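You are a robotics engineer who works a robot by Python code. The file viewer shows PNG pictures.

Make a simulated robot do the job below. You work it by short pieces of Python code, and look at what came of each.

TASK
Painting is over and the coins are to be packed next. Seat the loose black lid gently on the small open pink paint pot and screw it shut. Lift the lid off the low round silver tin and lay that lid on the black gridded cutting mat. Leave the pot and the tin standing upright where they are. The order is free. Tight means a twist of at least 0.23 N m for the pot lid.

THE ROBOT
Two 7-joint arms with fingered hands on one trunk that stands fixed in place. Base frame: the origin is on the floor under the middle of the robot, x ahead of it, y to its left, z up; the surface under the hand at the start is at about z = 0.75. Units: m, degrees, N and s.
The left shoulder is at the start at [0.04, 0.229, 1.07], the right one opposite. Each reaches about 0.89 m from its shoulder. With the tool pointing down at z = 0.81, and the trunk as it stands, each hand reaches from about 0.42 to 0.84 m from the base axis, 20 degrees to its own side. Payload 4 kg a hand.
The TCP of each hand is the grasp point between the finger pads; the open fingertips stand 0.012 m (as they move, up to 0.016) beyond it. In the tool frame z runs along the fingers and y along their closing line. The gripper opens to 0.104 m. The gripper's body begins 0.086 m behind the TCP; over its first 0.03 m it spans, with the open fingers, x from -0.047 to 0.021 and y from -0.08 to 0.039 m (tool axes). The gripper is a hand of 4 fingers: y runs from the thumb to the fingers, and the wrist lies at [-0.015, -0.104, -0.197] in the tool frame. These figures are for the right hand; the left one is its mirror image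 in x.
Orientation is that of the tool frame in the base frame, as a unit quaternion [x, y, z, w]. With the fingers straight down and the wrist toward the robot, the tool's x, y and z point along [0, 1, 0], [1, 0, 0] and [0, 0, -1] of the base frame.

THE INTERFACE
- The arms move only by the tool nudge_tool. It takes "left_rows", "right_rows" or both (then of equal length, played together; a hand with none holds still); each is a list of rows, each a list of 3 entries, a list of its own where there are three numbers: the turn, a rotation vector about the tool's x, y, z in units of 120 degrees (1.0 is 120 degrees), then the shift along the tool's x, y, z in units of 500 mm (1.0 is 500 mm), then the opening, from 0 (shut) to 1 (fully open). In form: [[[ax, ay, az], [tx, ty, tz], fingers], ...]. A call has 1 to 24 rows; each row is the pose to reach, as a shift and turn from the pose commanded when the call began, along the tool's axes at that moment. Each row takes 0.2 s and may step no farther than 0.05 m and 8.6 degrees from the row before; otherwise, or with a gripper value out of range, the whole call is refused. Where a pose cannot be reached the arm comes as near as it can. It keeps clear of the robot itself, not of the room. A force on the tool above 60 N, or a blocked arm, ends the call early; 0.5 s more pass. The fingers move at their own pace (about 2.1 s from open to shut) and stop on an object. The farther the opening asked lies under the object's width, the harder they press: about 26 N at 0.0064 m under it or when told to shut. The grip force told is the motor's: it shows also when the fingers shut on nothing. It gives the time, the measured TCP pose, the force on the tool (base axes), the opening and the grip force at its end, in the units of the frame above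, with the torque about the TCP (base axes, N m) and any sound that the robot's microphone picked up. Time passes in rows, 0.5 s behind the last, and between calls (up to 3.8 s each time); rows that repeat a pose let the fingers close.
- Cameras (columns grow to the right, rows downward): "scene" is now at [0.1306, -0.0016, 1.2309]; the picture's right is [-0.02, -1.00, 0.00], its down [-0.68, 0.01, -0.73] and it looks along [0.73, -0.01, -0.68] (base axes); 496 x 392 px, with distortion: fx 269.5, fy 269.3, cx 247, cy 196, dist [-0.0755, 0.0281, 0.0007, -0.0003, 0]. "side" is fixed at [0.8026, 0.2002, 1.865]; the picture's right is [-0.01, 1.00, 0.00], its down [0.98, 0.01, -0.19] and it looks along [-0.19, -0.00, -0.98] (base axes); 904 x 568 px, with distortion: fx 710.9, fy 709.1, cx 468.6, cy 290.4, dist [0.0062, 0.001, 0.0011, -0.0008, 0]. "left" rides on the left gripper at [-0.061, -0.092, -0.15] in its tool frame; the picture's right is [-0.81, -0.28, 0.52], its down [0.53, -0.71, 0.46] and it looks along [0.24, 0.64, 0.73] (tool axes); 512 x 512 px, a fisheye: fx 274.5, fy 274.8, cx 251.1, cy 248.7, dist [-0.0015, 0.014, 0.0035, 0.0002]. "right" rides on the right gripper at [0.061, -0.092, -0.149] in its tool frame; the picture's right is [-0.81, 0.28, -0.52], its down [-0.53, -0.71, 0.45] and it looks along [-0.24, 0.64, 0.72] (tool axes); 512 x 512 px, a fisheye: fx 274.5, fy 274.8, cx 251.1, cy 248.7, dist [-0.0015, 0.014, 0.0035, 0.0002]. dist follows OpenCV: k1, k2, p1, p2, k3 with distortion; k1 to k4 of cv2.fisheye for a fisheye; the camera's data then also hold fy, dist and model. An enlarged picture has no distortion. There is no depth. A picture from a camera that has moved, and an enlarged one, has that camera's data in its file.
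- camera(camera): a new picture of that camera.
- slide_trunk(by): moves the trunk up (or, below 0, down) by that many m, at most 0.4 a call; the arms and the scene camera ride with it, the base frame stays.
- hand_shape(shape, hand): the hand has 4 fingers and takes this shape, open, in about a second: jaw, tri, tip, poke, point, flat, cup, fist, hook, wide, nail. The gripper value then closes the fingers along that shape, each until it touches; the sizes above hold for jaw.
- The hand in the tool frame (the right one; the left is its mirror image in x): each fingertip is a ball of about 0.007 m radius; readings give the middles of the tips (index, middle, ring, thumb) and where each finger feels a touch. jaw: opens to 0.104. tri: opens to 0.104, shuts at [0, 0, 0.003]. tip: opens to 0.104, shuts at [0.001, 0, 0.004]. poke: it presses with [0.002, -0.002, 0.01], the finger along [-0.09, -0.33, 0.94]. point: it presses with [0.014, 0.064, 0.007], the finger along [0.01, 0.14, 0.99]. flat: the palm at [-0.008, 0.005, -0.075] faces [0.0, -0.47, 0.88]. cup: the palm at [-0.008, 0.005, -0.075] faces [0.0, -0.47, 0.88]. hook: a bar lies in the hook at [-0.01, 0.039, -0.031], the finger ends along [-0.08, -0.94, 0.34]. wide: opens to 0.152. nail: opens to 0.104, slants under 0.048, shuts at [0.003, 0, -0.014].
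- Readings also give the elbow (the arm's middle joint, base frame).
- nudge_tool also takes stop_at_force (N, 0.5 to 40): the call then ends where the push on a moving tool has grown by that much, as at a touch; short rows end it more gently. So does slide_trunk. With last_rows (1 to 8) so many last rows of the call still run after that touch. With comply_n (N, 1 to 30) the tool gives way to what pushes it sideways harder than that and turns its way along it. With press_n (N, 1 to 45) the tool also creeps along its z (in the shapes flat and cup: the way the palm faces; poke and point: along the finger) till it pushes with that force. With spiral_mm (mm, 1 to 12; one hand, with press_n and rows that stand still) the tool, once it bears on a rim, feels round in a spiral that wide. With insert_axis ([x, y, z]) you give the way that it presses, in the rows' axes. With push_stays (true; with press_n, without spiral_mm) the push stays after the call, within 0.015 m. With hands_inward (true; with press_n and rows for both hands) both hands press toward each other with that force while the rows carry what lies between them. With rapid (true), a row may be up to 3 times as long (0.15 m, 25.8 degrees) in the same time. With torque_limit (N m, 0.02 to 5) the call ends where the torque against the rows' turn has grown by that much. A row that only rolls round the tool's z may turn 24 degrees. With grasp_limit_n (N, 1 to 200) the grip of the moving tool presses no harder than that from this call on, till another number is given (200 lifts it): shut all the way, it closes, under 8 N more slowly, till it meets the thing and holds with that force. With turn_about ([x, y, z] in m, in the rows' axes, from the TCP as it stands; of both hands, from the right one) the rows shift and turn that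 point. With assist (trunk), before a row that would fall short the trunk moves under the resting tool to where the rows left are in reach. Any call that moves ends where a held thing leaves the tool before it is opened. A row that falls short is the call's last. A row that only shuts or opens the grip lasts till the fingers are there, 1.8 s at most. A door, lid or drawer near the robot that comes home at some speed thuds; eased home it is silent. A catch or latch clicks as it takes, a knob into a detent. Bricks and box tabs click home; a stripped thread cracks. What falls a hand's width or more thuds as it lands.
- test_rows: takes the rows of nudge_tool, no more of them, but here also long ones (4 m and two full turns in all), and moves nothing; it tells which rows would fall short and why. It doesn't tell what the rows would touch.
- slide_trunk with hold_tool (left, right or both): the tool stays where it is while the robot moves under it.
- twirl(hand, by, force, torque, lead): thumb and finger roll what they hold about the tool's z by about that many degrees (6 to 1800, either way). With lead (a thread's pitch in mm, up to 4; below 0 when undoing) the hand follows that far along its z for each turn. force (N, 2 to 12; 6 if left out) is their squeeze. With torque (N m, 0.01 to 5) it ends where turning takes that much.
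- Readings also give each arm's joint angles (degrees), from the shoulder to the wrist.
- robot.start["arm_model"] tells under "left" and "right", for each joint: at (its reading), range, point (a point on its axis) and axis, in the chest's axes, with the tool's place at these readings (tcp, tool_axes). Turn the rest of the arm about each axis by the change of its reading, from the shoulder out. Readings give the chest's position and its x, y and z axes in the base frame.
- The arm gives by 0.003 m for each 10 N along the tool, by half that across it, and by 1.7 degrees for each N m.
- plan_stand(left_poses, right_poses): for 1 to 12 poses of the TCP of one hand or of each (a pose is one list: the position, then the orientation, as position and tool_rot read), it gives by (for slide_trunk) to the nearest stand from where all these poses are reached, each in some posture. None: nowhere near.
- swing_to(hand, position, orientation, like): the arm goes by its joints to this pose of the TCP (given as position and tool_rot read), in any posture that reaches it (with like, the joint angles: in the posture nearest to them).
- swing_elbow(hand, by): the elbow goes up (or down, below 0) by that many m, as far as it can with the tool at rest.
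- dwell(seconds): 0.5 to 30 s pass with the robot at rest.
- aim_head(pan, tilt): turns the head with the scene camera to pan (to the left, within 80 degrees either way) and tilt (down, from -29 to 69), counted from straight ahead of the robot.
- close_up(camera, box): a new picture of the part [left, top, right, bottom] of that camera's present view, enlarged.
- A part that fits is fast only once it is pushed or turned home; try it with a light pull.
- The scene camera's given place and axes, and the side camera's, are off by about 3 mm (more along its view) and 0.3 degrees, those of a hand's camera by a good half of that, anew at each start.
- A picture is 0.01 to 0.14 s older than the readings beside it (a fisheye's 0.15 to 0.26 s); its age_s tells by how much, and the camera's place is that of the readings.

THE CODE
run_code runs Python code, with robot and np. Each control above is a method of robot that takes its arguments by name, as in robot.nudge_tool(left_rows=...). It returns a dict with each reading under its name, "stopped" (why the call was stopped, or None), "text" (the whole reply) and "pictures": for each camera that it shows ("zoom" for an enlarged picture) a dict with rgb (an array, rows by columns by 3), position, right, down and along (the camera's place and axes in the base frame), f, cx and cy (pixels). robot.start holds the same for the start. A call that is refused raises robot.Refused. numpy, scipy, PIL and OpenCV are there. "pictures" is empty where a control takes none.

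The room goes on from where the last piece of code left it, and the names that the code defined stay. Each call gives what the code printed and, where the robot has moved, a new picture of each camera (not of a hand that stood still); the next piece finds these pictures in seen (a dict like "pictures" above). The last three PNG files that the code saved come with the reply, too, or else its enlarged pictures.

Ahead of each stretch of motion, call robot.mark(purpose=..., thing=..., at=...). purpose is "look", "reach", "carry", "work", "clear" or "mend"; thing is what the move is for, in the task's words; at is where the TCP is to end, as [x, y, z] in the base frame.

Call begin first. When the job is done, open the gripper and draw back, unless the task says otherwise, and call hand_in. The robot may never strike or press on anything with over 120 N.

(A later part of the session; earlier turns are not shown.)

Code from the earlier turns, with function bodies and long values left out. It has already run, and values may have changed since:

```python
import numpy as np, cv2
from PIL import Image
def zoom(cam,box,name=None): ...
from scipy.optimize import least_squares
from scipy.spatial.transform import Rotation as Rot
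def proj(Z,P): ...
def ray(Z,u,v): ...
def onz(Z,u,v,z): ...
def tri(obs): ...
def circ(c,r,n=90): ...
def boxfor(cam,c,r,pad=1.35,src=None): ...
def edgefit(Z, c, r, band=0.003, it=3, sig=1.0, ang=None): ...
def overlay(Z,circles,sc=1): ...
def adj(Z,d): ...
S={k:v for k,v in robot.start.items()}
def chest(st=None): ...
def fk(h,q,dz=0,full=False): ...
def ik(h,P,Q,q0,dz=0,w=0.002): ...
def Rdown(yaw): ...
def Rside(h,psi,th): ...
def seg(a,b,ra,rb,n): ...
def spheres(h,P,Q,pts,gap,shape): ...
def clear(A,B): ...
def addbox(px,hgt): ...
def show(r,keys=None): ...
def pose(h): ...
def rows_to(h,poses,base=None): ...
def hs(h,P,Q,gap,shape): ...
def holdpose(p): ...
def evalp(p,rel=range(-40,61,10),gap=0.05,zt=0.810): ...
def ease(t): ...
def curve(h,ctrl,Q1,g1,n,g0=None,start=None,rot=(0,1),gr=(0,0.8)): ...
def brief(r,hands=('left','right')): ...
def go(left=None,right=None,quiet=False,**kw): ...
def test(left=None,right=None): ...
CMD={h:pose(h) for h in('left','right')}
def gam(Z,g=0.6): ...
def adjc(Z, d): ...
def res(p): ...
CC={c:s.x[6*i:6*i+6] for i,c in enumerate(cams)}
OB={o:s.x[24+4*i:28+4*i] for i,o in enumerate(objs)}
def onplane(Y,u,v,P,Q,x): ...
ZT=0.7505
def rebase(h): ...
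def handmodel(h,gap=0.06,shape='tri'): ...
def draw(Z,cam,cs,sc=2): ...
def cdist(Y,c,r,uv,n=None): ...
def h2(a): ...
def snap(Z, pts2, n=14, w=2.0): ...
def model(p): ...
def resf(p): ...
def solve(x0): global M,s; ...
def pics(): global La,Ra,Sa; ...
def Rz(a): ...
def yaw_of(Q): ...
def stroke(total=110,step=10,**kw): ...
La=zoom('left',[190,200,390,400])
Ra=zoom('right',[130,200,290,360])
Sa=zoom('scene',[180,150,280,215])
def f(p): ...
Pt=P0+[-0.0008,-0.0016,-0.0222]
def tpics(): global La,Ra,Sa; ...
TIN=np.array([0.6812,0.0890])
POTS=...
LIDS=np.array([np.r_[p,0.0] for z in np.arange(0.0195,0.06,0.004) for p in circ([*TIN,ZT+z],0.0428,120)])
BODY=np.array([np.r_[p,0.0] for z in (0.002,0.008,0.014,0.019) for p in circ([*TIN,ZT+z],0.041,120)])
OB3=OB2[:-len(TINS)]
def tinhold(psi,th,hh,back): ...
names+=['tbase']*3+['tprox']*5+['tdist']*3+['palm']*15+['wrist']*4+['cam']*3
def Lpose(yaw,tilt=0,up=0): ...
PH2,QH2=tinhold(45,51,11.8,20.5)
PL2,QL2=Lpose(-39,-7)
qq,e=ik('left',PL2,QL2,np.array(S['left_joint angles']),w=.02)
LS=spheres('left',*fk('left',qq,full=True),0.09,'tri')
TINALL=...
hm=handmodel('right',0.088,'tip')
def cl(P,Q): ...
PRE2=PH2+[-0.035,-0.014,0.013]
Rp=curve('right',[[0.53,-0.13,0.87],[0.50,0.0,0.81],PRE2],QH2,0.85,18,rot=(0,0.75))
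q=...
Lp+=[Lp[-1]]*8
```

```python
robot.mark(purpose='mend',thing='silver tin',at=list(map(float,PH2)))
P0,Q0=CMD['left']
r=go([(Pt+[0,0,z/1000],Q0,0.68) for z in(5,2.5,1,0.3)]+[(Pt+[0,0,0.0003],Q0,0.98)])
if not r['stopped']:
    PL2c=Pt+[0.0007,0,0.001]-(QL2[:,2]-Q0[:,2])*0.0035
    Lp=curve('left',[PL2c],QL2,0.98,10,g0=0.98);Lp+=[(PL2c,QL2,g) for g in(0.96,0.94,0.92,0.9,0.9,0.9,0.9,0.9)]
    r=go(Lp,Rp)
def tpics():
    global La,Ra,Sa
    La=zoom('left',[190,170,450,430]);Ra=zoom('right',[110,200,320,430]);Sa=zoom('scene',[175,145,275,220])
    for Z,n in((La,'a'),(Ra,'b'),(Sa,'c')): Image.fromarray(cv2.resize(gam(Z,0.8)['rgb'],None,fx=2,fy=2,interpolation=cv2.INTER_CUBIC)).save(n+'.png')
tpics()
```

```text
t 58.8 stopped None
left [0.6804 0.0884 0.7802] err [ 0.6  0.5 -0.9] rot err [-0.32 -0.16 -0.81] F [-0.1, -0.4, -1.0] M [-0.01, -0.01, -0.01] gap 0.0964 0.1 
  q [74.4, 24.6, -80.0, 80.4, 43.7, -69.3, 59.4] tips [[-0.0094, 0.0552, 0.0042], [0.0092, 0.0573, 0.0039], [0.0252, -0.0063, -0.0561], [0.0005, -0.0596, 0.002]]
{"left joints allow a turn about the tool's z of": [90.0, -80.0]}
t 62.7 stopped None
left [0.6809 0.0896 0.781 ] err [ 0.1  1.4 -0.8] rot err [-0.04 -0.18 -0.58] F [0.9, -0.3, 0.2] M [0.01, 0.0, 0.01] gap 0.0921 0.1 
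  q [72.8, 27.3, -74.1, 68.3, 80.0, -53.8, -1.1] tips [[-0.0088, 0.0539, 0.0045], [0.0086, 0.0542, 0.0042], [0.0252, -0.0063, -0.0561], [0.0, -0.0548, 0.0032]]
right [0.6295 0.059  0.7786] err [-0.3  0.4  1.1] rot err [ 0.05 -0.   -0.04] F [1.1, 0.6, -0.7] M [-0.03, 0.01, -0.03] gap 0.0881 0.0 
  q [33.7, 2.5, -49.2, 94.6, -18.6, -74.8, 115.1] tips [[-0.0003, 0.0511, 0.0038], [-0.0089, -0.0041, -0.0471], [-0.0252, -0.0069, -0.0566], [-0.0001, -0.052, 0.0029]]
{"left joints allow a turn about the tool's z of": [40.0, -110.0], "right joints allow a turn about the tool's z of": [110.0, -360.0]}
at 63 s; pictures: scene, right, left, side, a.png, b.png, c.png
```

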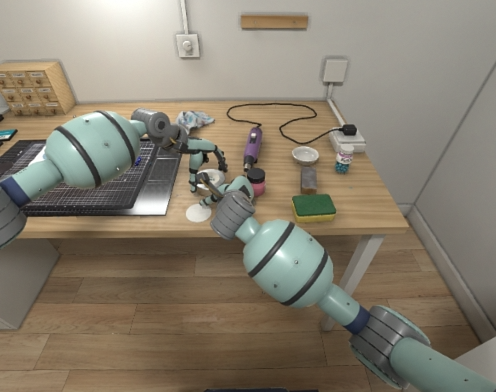

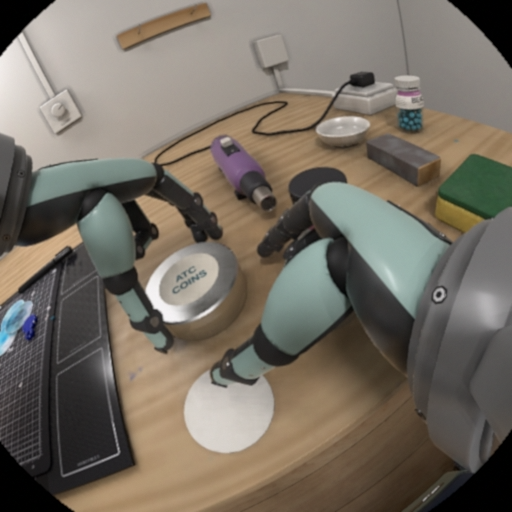

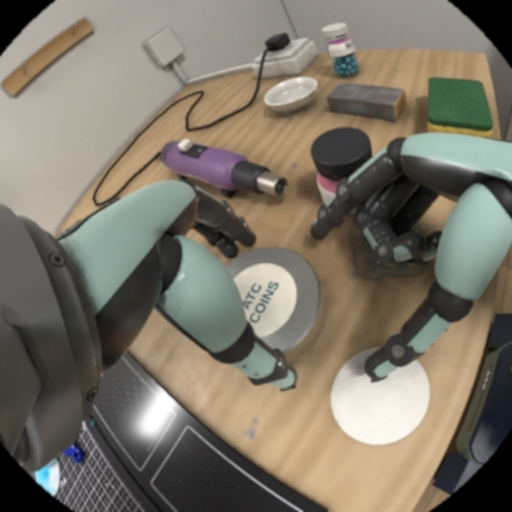

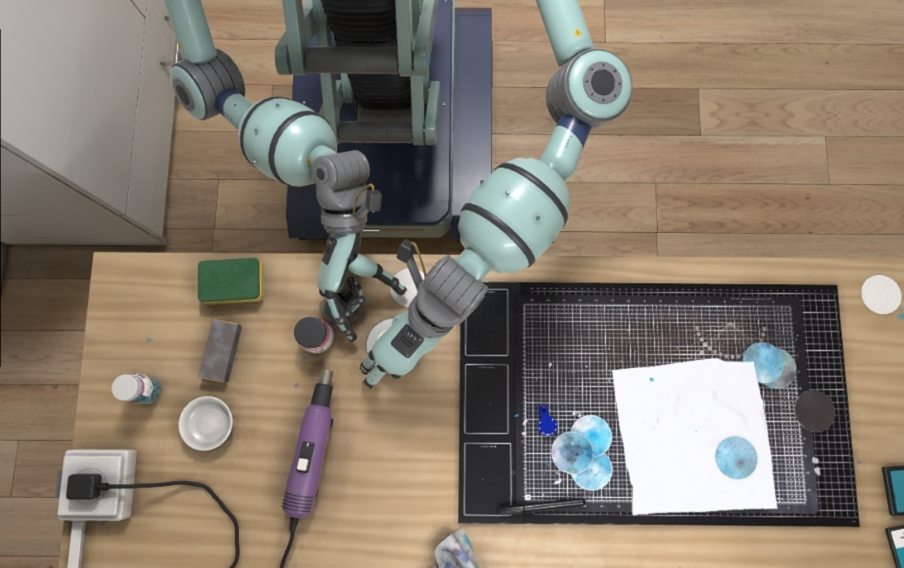

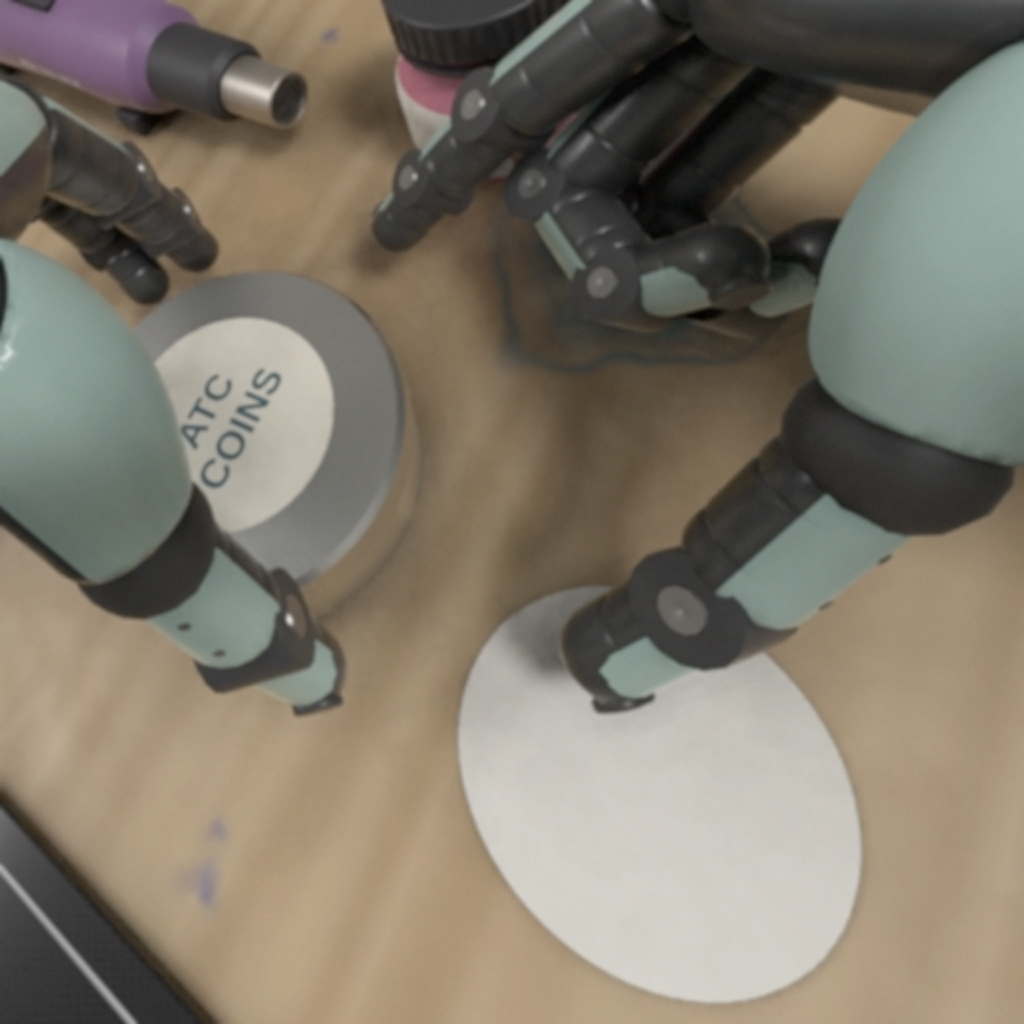

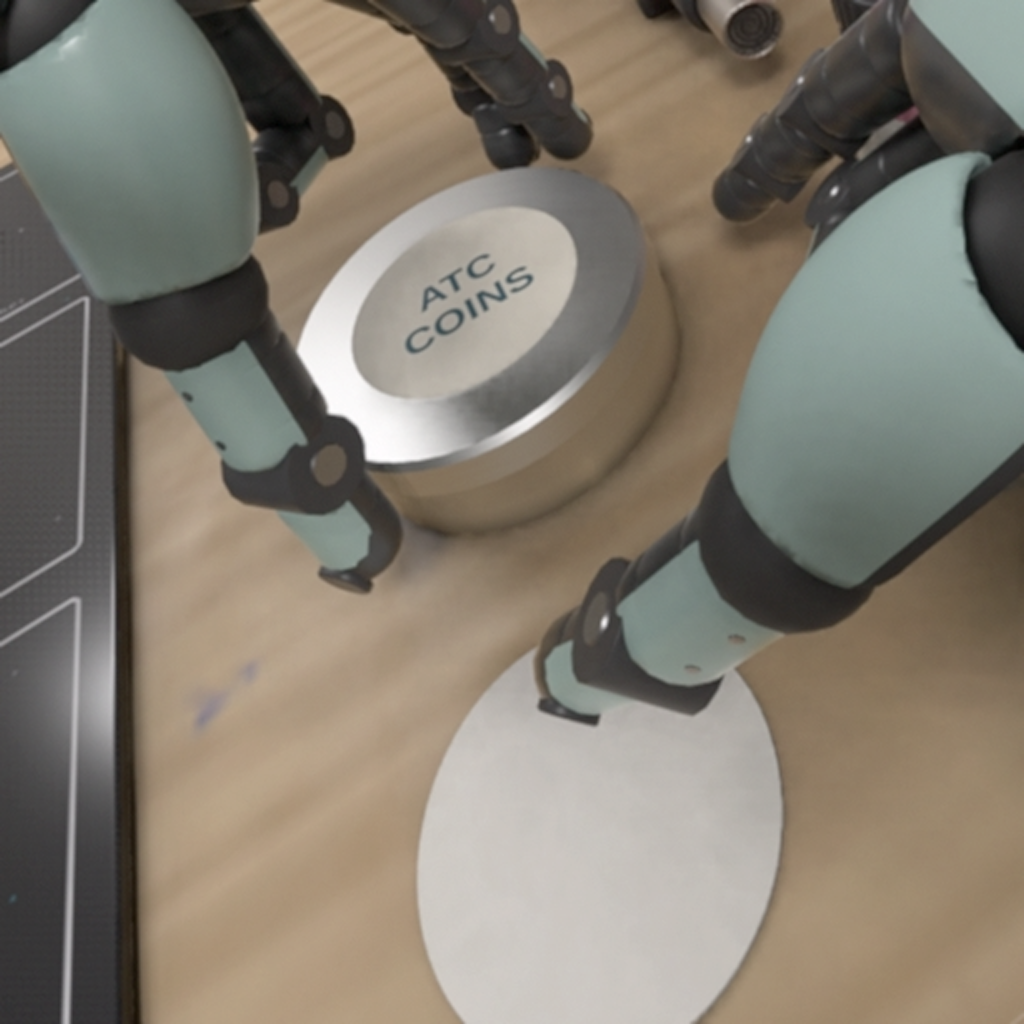

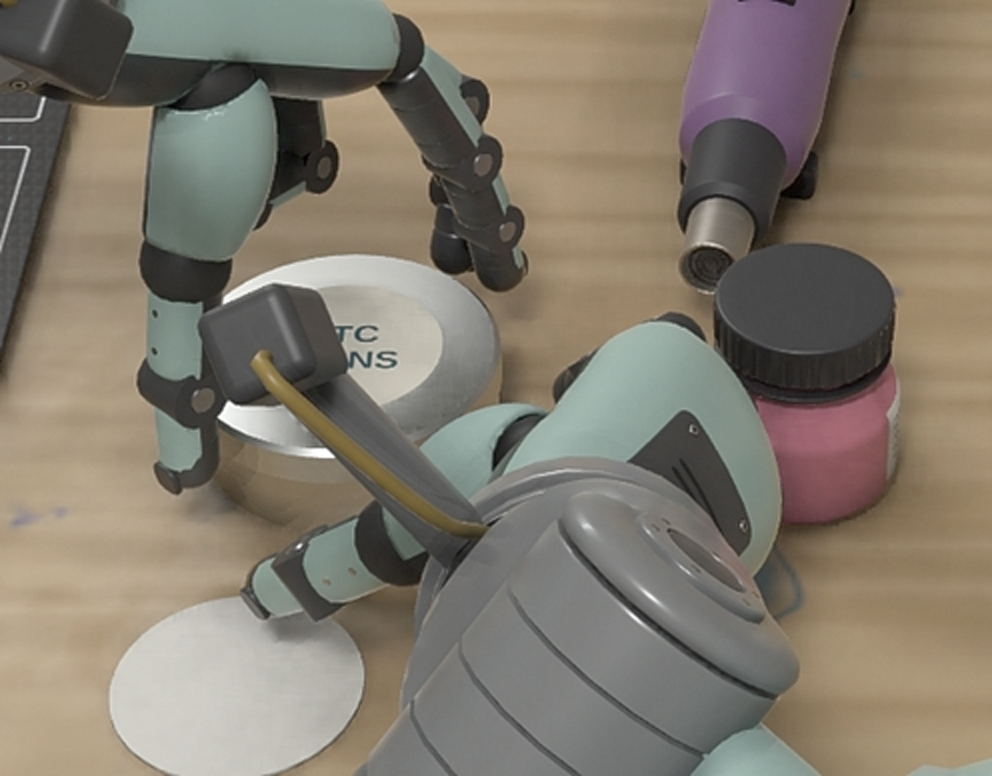

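```python
E={'left':(La,dict(label=snap(La,[(158,357),(200,326),(250,317),(305,340),(333,400),(315,470),(270,518),(228,532)],16),disc=snap(La,[(560,593),(490,635),(459,730),(490,850),(590,960),(715,1003),(825,960),(862,860),(830,745),(770,662)],20))),
'right':(Ra,dict(label=snap(Ra,[(353,345),(380,280),(450,225),(520,207),(570,235),(565,300),(505,370),(420,399),(370,380)],18),disc=snap(Ra,[(525,660),(460,735),(420,850),(430,960),(460,1015)],8))),
'scene':(Sa,dict(label=snap(Sa,[(325,288),(370,286),(420,302),(442,340),(425,378),(390,400)],10),disc=snap(Sa,[(230,599),(160,620),(112,680),(125,740),(190,774)],10)))}
E['right'][1]['disc']=np.vstack([E['right'][1]['disc'],snap(Ra,[(740,682),(775,750),(780,860),(745,960),(700,1018)],8)])
E['scene'][1]['disc']=np.vstack([E['scene'][1]['disc'],snap(Sa,[(335,625),(363,670),(345,725),(290,763)],8)])
c3=list(E)
def f(p):
    out=[]
    for i,c in enumerate(c3):
        Z,o=E[c];d=p[6*i:6*i+6];Y=adjc(Z,CC[c]+d);out+=list(d[:3]/0.002)+list(d[3:]/np.radians(0.25))
        out+=list(cdist(Y,p[18:21],0.0269,o['label'])/0.0003)+list(cdist(Y,OB['disc'][:3],0.0315,o['disc'])/0.0003)
    return np.array(out)
s3=least_squares(f,np.r_[np.zeros(18),TIN,0.7815],x_scale=.001,loss='soft_l1');print(s3.cost,'tin',s3.x[18:])
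Y3={c:adjc(E[c][0],CC[c]+s3.x[6*i:6*i+6]) for i,c in enumerate(c3)}
def T3(**k): 
    X,e=tri([(Y3[c],*h2(v)) for c,v in k.items()]);return X,np.round(np.array(e)*1000,1)
print('R index',T3(left=(397,226),right=(741,193)));print('R thumb',T3(left=(604,652),right=(578,664),scene=(272,590)))
print('L index',T3(left=(193,247),right=(565,133),scene=(499,268)));print('L middle',T3(left=(143,279),right=(510,143),scene=(453,253)));print('L thumb',T3(left=(308,668),right=(362,538),scene=(190,463)))
for h in('left','right'):
    P,Qm=pose(h);print(h,np.array(S[h+'_fingertips'])@Qm.T+P)
```

```text
7.9229768290167195 tin [0.6815 0.0892 0.782 ]
R index (array([0.6672, 0.0253, 0.7771]), array([0., 0.]))
R thumb (array([0.5949, 0.0982, 0.7767]), array([1.1, 0.3, 1.3]))
L index (array([0.7187, 0.0486, 0.7798]), array([0.3, 0.2, 0.3]))
L middle (array([0.7297, 0.062 , 0.7779]), array([0.5, 0.7, 1.2]))
L thumb (array([0.6394, 0.125 , 0.7788]), array([0.5, 0.5, 0.4]))
left [[0.7165 0.0481 0.7777]
 [0.7278 0.0612 0.7759]
 [0.6962 0.1182 0.8336]
 [0.6384 0.1242 0.7777]]
right [[0.6676 0.0248 0.7759]
 [0.5967 0.0321 0.8013]
 [0.5823 0.0216 0.7946]
 [0.5943 0.0973 0.7767]]
at 63 s; pictures: none, as the robot has not moved
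```

```python
PLg=CMD['left'][0]+[0,0,-0.0012]
robot.mark(purpose='reach',thing='lid of the silver tin',at=list(map(float,PLg)))
r=go([(PLg,QL2,0.87),(PLg,QL2,0.68)],grasp_limit_n=20)
PH2c=PH2+[0.0003,0.0,-0.0007]
Rp=curve('right',[PH2c+[-0.012,-0.006,0.004],PH2c],QH2,0.8,10)
robot.mark(purpose='reach',thing='silver tin',at=list(map(float,PH2c)))
r=go(right=Rp,stop_at_force=3);print('left F',r['left_ft_force'],r['left_moment'])
tpics()
```

```text
t 63.8 stopped None
left [0.6822 0.0878 0.7797] err [ 1.4 -0.4 -0.9] rot err [-0.04 -0.18 -0.58] F [0.3, 0.2, -0.6] M [0.02, -0.01, -0.01] gap 0.0797 20.2 
  q [72.7, 27.1, -74.1, 68.2, 79.9, -53.6, -1.1] tips [[-0.009, 0.0482, 0.0045], [0.0088, 0.0477, 0.0042], [0.0245, -0.0068, -0.0568], [-0.0003, -0.0491, 0.0026]]
{'left_touch': [[-0.0079, 0.0439, 0.0041], [0.008, 0.0441, 0.0042], None, [-0.0002, -0.0427, 0.0022]], "left joints allow a turn about the tool's z of": [40.0, -110.0]}
t 66.4 stopped None
right [0.6663 0.0731 0.7646] err [1.2 0.5 0.8] rot err [ 0.05 -0.   -0.04] F [-0.3, -0.8, -0.6] M [0.0, -0.03, 0.03] gap 0.0821 0.1 
  q [37.6, -0.6, -49.2, 83.3, -18.4, -68.7, 117.1] tips [[-0.0004, 0.0484, 0.0037], [-0.0089, -0.0041, -0.0471], [-0.0252, -0.0069, -0.0566], [-0.0004, -0.0503, 0.0028]]
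{'left_touch': [[-0.0074, 0.043, 0.0034], [0.0081, 0.0426, 0.0036], None, [-0.0013, -0.0429, 0.0017]], 'right_touch': [None, [-0.0057, 0.0021, -0.0256], None, None], "right joints allow a turn about the tool's z of": [110.0, -360.0]}
left F [0.7, 0.2, -0.4] [-0.01, 0.03, -0.03]
at 66 s; pictures: scene, right, left, side, a.png, b.png, c.png
```

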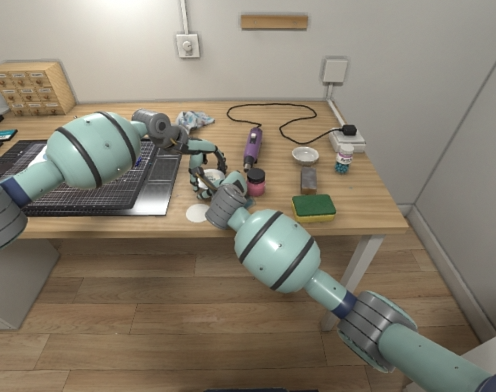

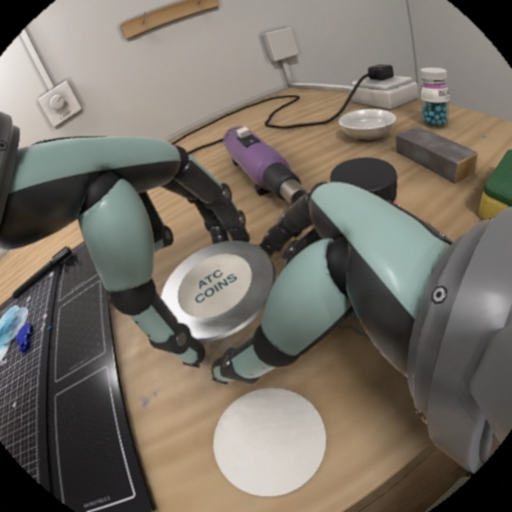

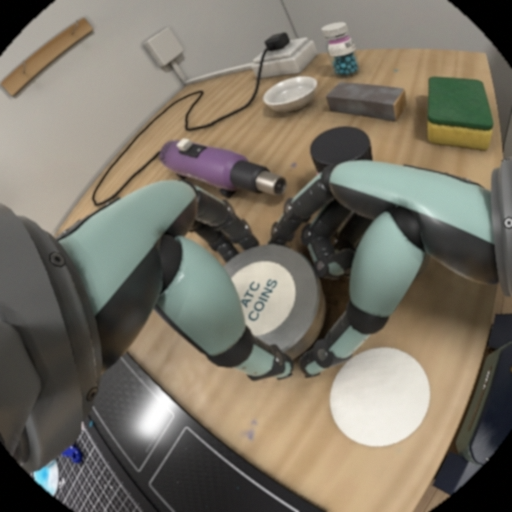

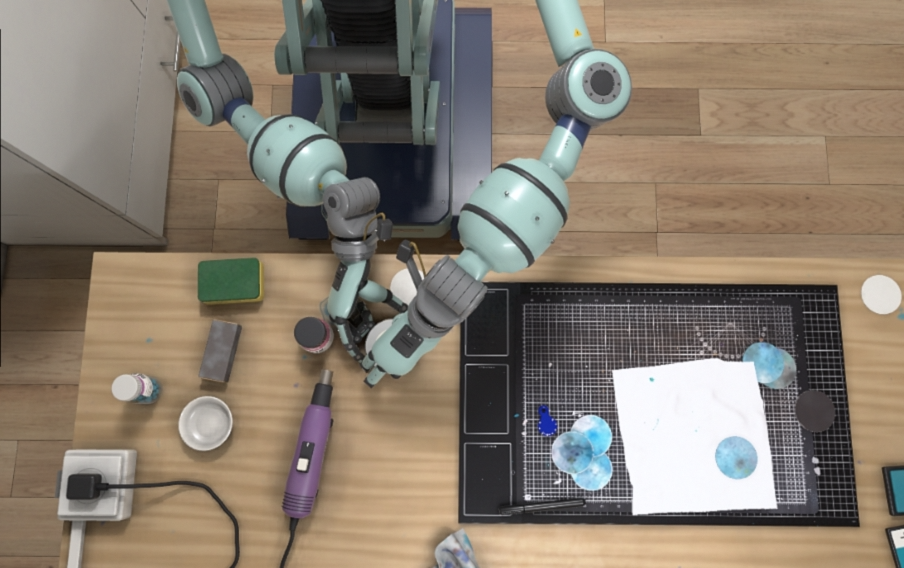

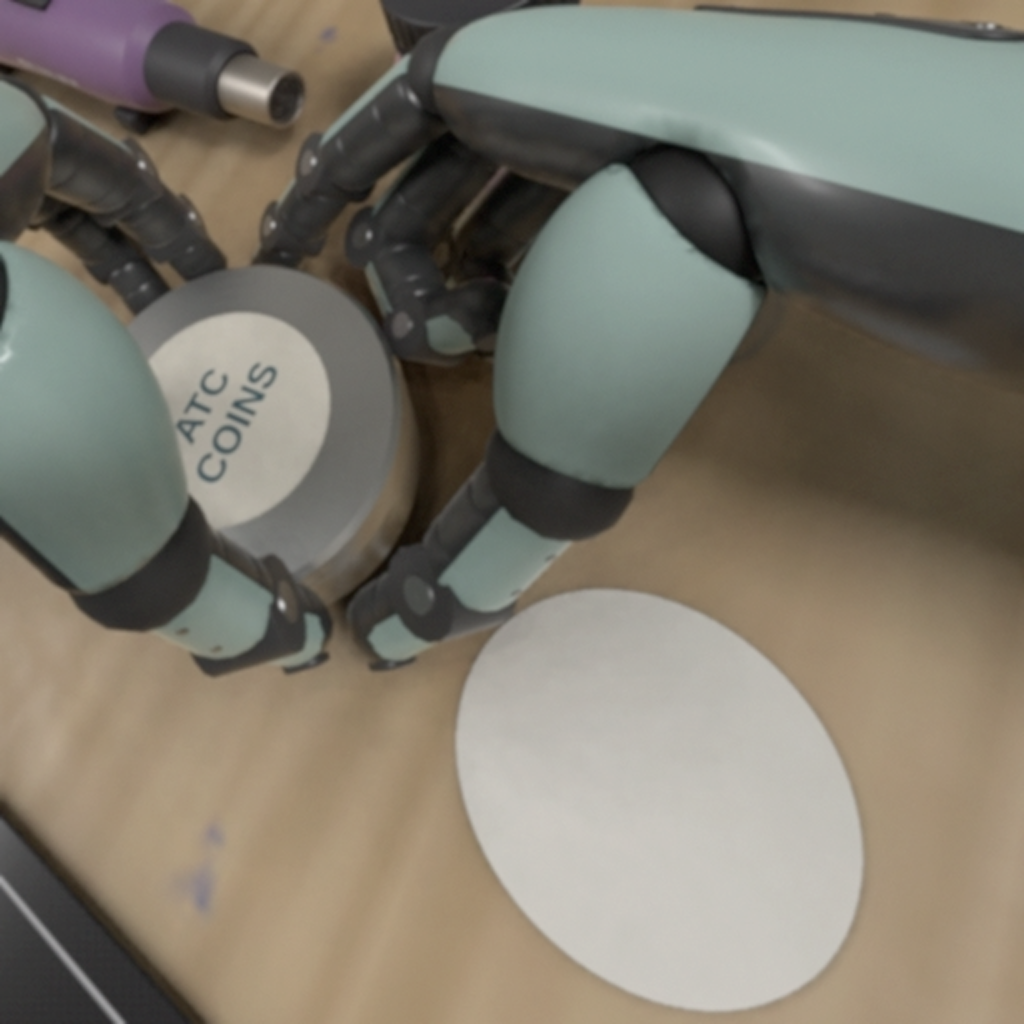

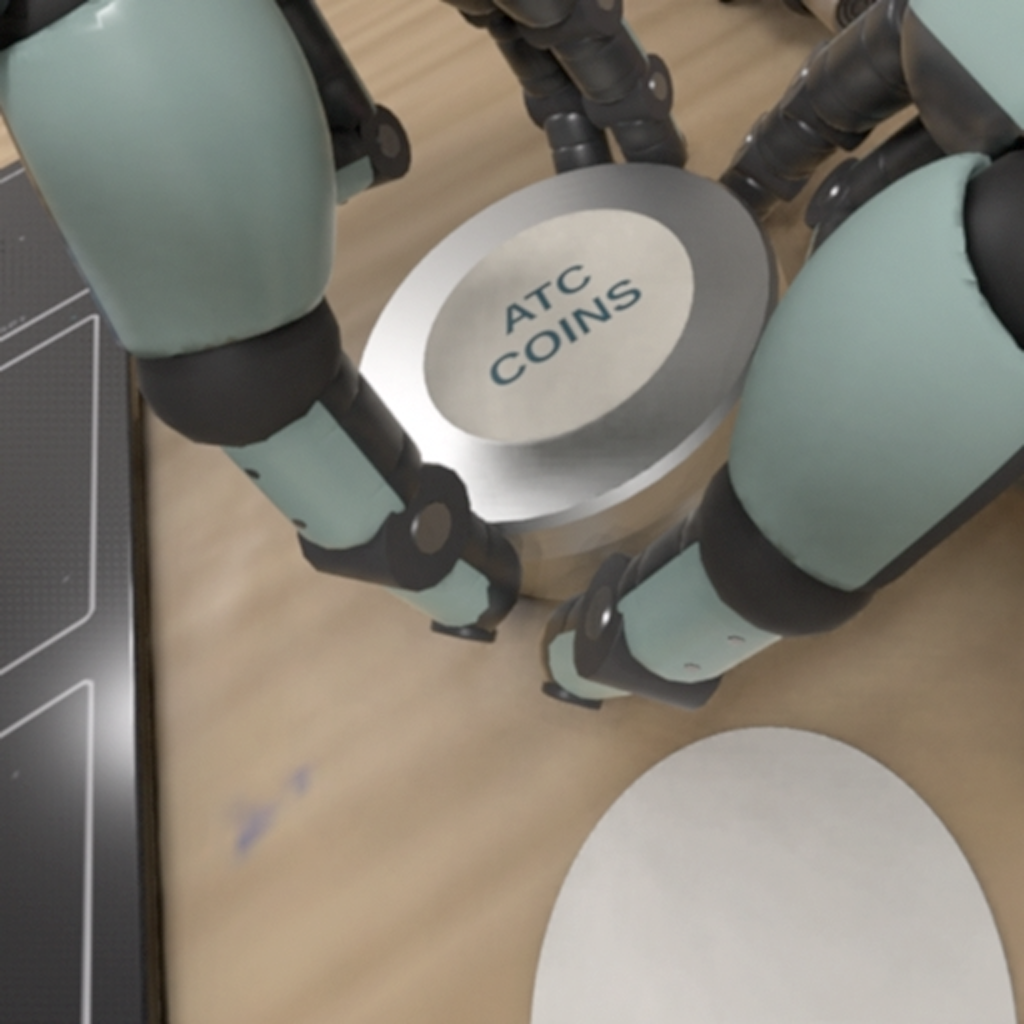

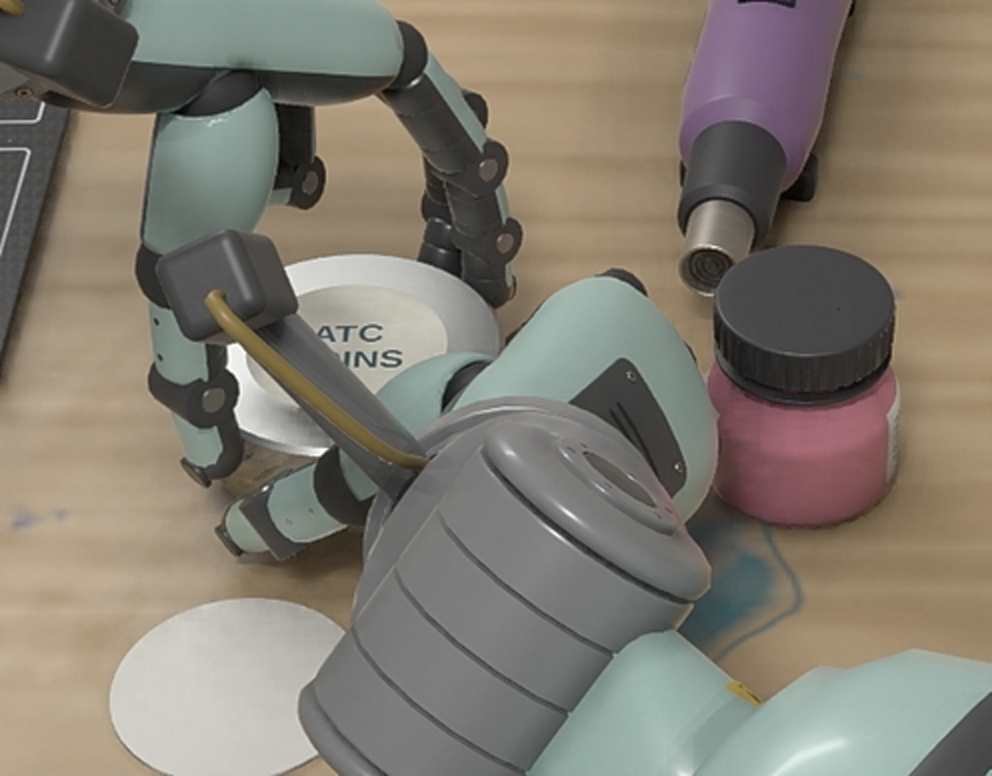

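```python
r=go(right=[(PH2c,QH2,0.5)]*3,grasp_limit_n=22);print('left',r['left_position'],r['left_ft_force'],r['left_moment'])
tpics()
```

```text
t 68.1 stopped None
right [0.6667 0.0738 0.7644] err [1.6 1.2 0.6] rot err [ 0.04 -0.12 -0.2 ] F [0.0, -2.2, 0.3] M [-0.11, -0.03, -0.07] gap 0.0624 22.6 
  q [37.5, -0.5, -49.2, 83.4, -18.5, -68.8, 117.1] tips [[-0.0015, 0.0384, 0.0027], [-0.0091, -0.003, -0.0557], [-0.025, -0.0062, -0.0637], [-0.0011, -0.0397, 0.0028]]
{'left_mean force': [0.35, 1.79, -0.05], 'left_touch': [[-0.0075, 0.0431, 0.0023], [0.008, 0.0434, 0.0044], None, [-0.0009, -0.0441, 0.0017]], 'right_mean force': [-0.57, -1.76, 0.21], 'right_touch': [[-0.0007, 0.036, 0.0054], None, None, [0.0, -0.0365, 0.0048]], "right joints allow a turn about the tool's z of": [110.0, -360.0]}
left [0.6811, 0.0893, 0.7793] [0.6, 1.6, -0.4] [0.07, 0.02, 0.02]
at 68 s; pictures: scene, right, side, a.png, b.png, c.png
```

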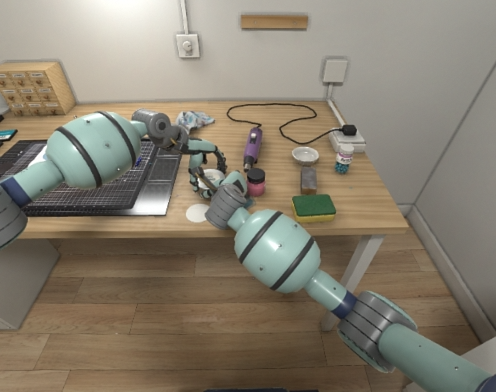

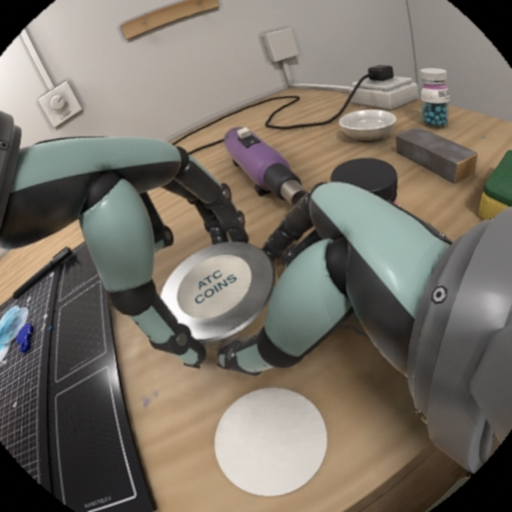

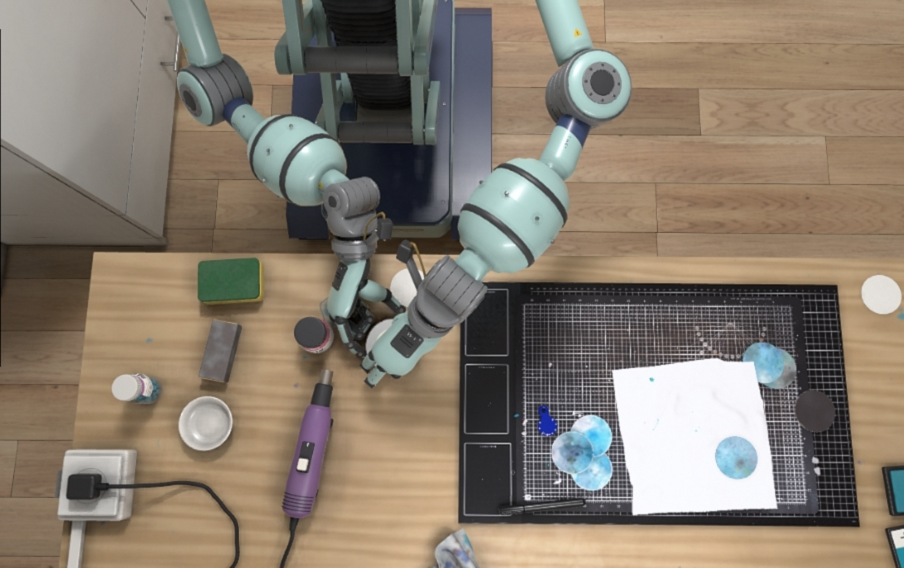

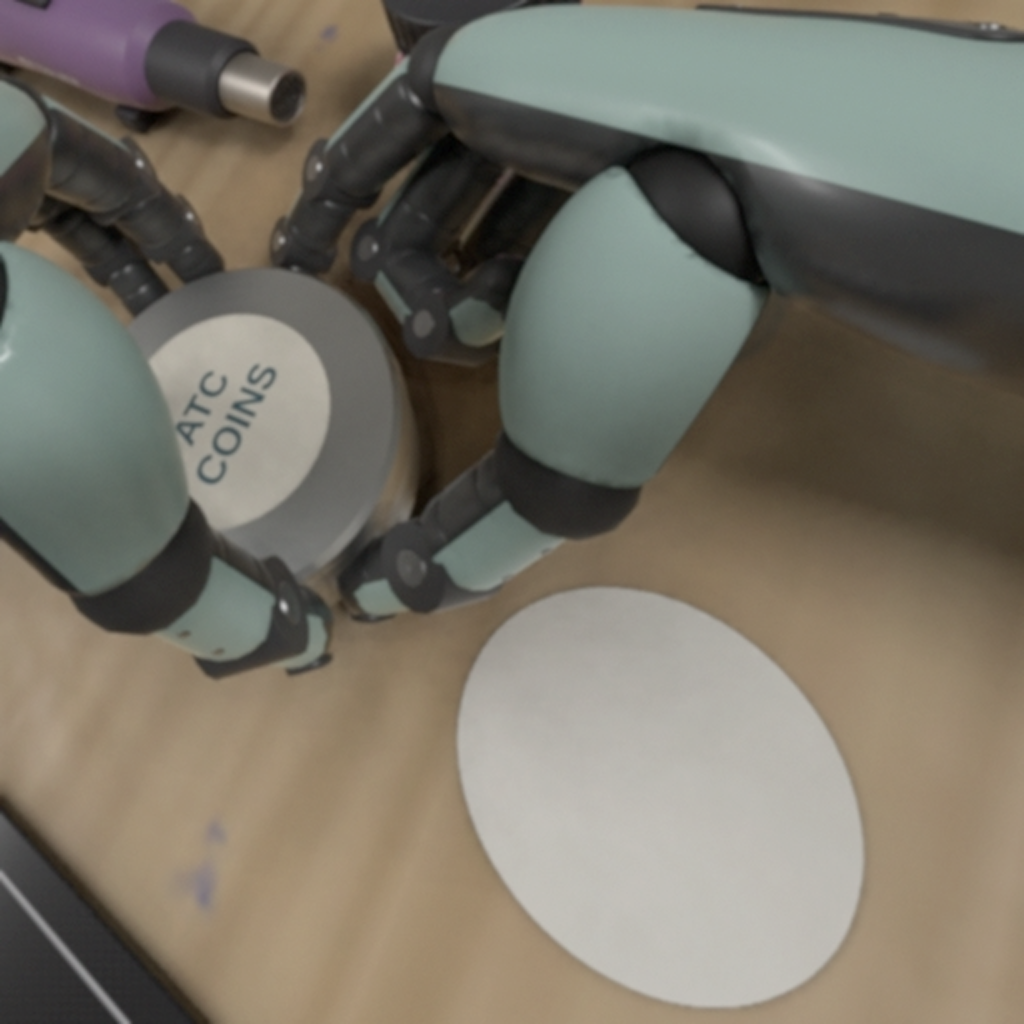

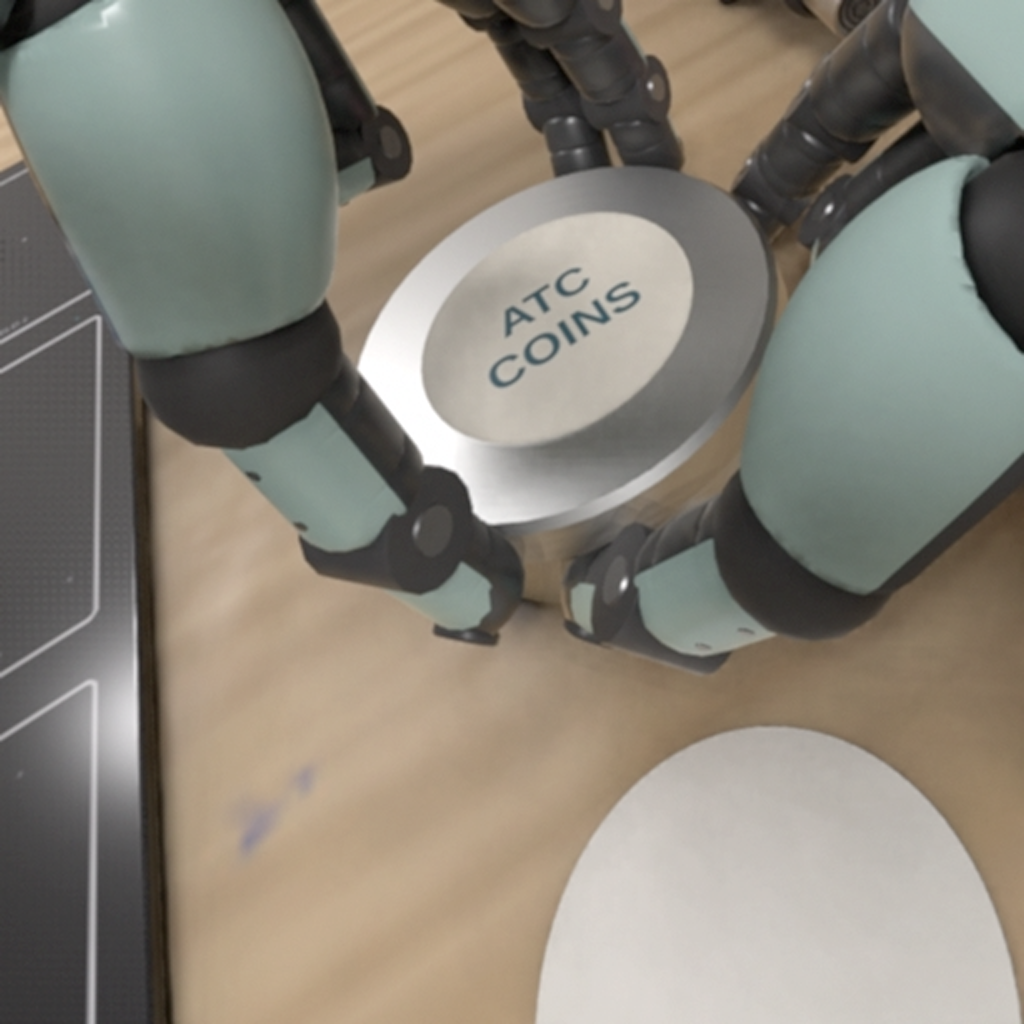

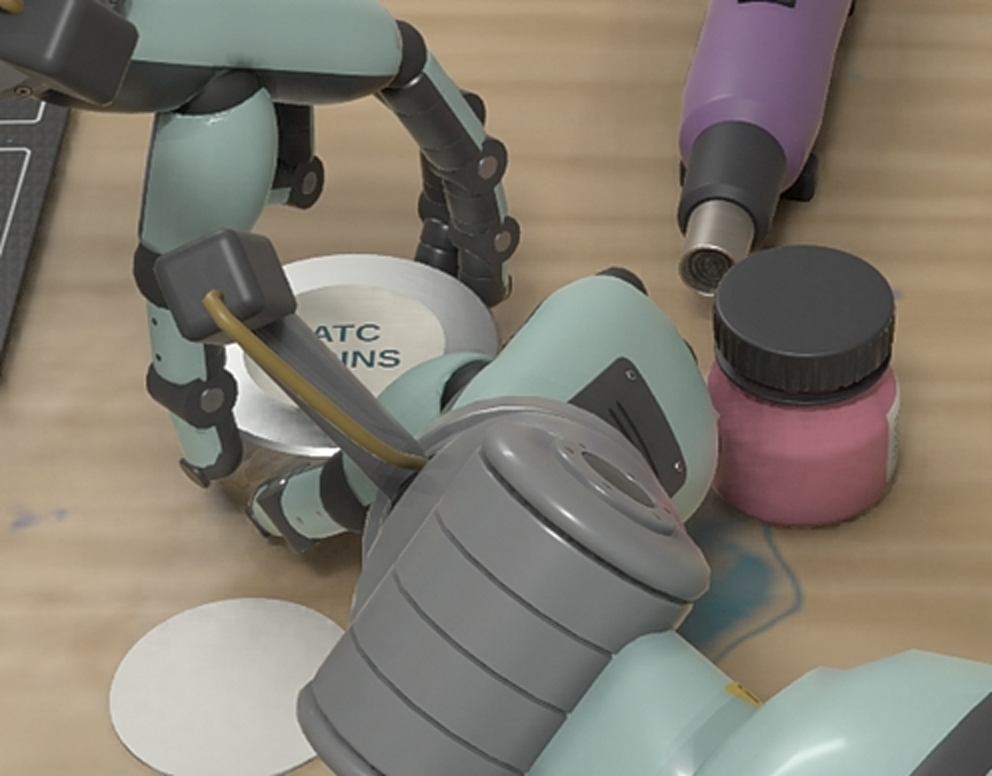

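```python
robot.mark(purpose='work',thing='lid of the silver tin',at=list(map(float,PLg+[0,0,0.018])))
rows=[(PLg+[0.0001,0.0005,z/1000],QL2,0.68) for z in(1,2.5,4,5.5,7,8.5,10,12,14,16,18)]
r=go(rows,stop_at_force=16);print('right',r['right_position'],r['right_ft_force'],r['right_moment'],r['right_finger_gap'],r['right_finger_force']);print(r['text'][-400:])
tpics()
```

```text
t 71.2 stopped stopped in row 11 (right hand): the held thing left the tool; the commanded pose is now the measured one
left [0.6815 0.089  0.7986] err [0. 0. 0.] rot err [0. 0. 0.] F [-0.3, 0.4, -0.3] M [0.0, 0.0, 0.01] gap 0.0796 20.1 
  q [73.9, 27.6, -73.5, 69.3, 80.1, -55.3, -0.2] tips [[-0.009, 0.0469, 0.0034], [0.0089, 0.0468, 0.0039], [0.0249, -0.0048, -0.065], [0.0014, -0.0493, 0.0028]]
{'left_touch': [[-0.0083, 0.043, 0.0043], [0.008, 0.043, 0.0035], None, [0.0002, -0.0439, 0.0019]], "left joints allow a turn about the tool's z of": [40.0, -110.0], 'heard': 'pop', 'stopped in row 11 (right hand)': 'the held thing left the tool; the commanded pose is now the measured one'}
right [0.6655, 0.0725, 0.7639] [-0.2, -0.5, -1.1] [-0.03, 0.01, -0.04] 0.0496 0.0
w: [0.2656, -0.2048, 0.8101]
left joints allow a turn about the tool's z of: [40.0, -110.0]
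trunk travel left (down, up): [-0.277, 0.23]
chest position: [0.0141, -0.0003, 1.0728]
chest axes: [[0.9999, 0.0, -0.0138], [0.0, 1.0, 0.0], [0.0138, 0.0, 0.9999]]
head pan, tilt: [-1.1, 41.9]
heard: pop
stopped in row 11 (right hand): the held thing left the tool; the commanded pose is now the measured one
at 71 s; pictures: scene, right, left, side, a.png, b.png, c.png
```

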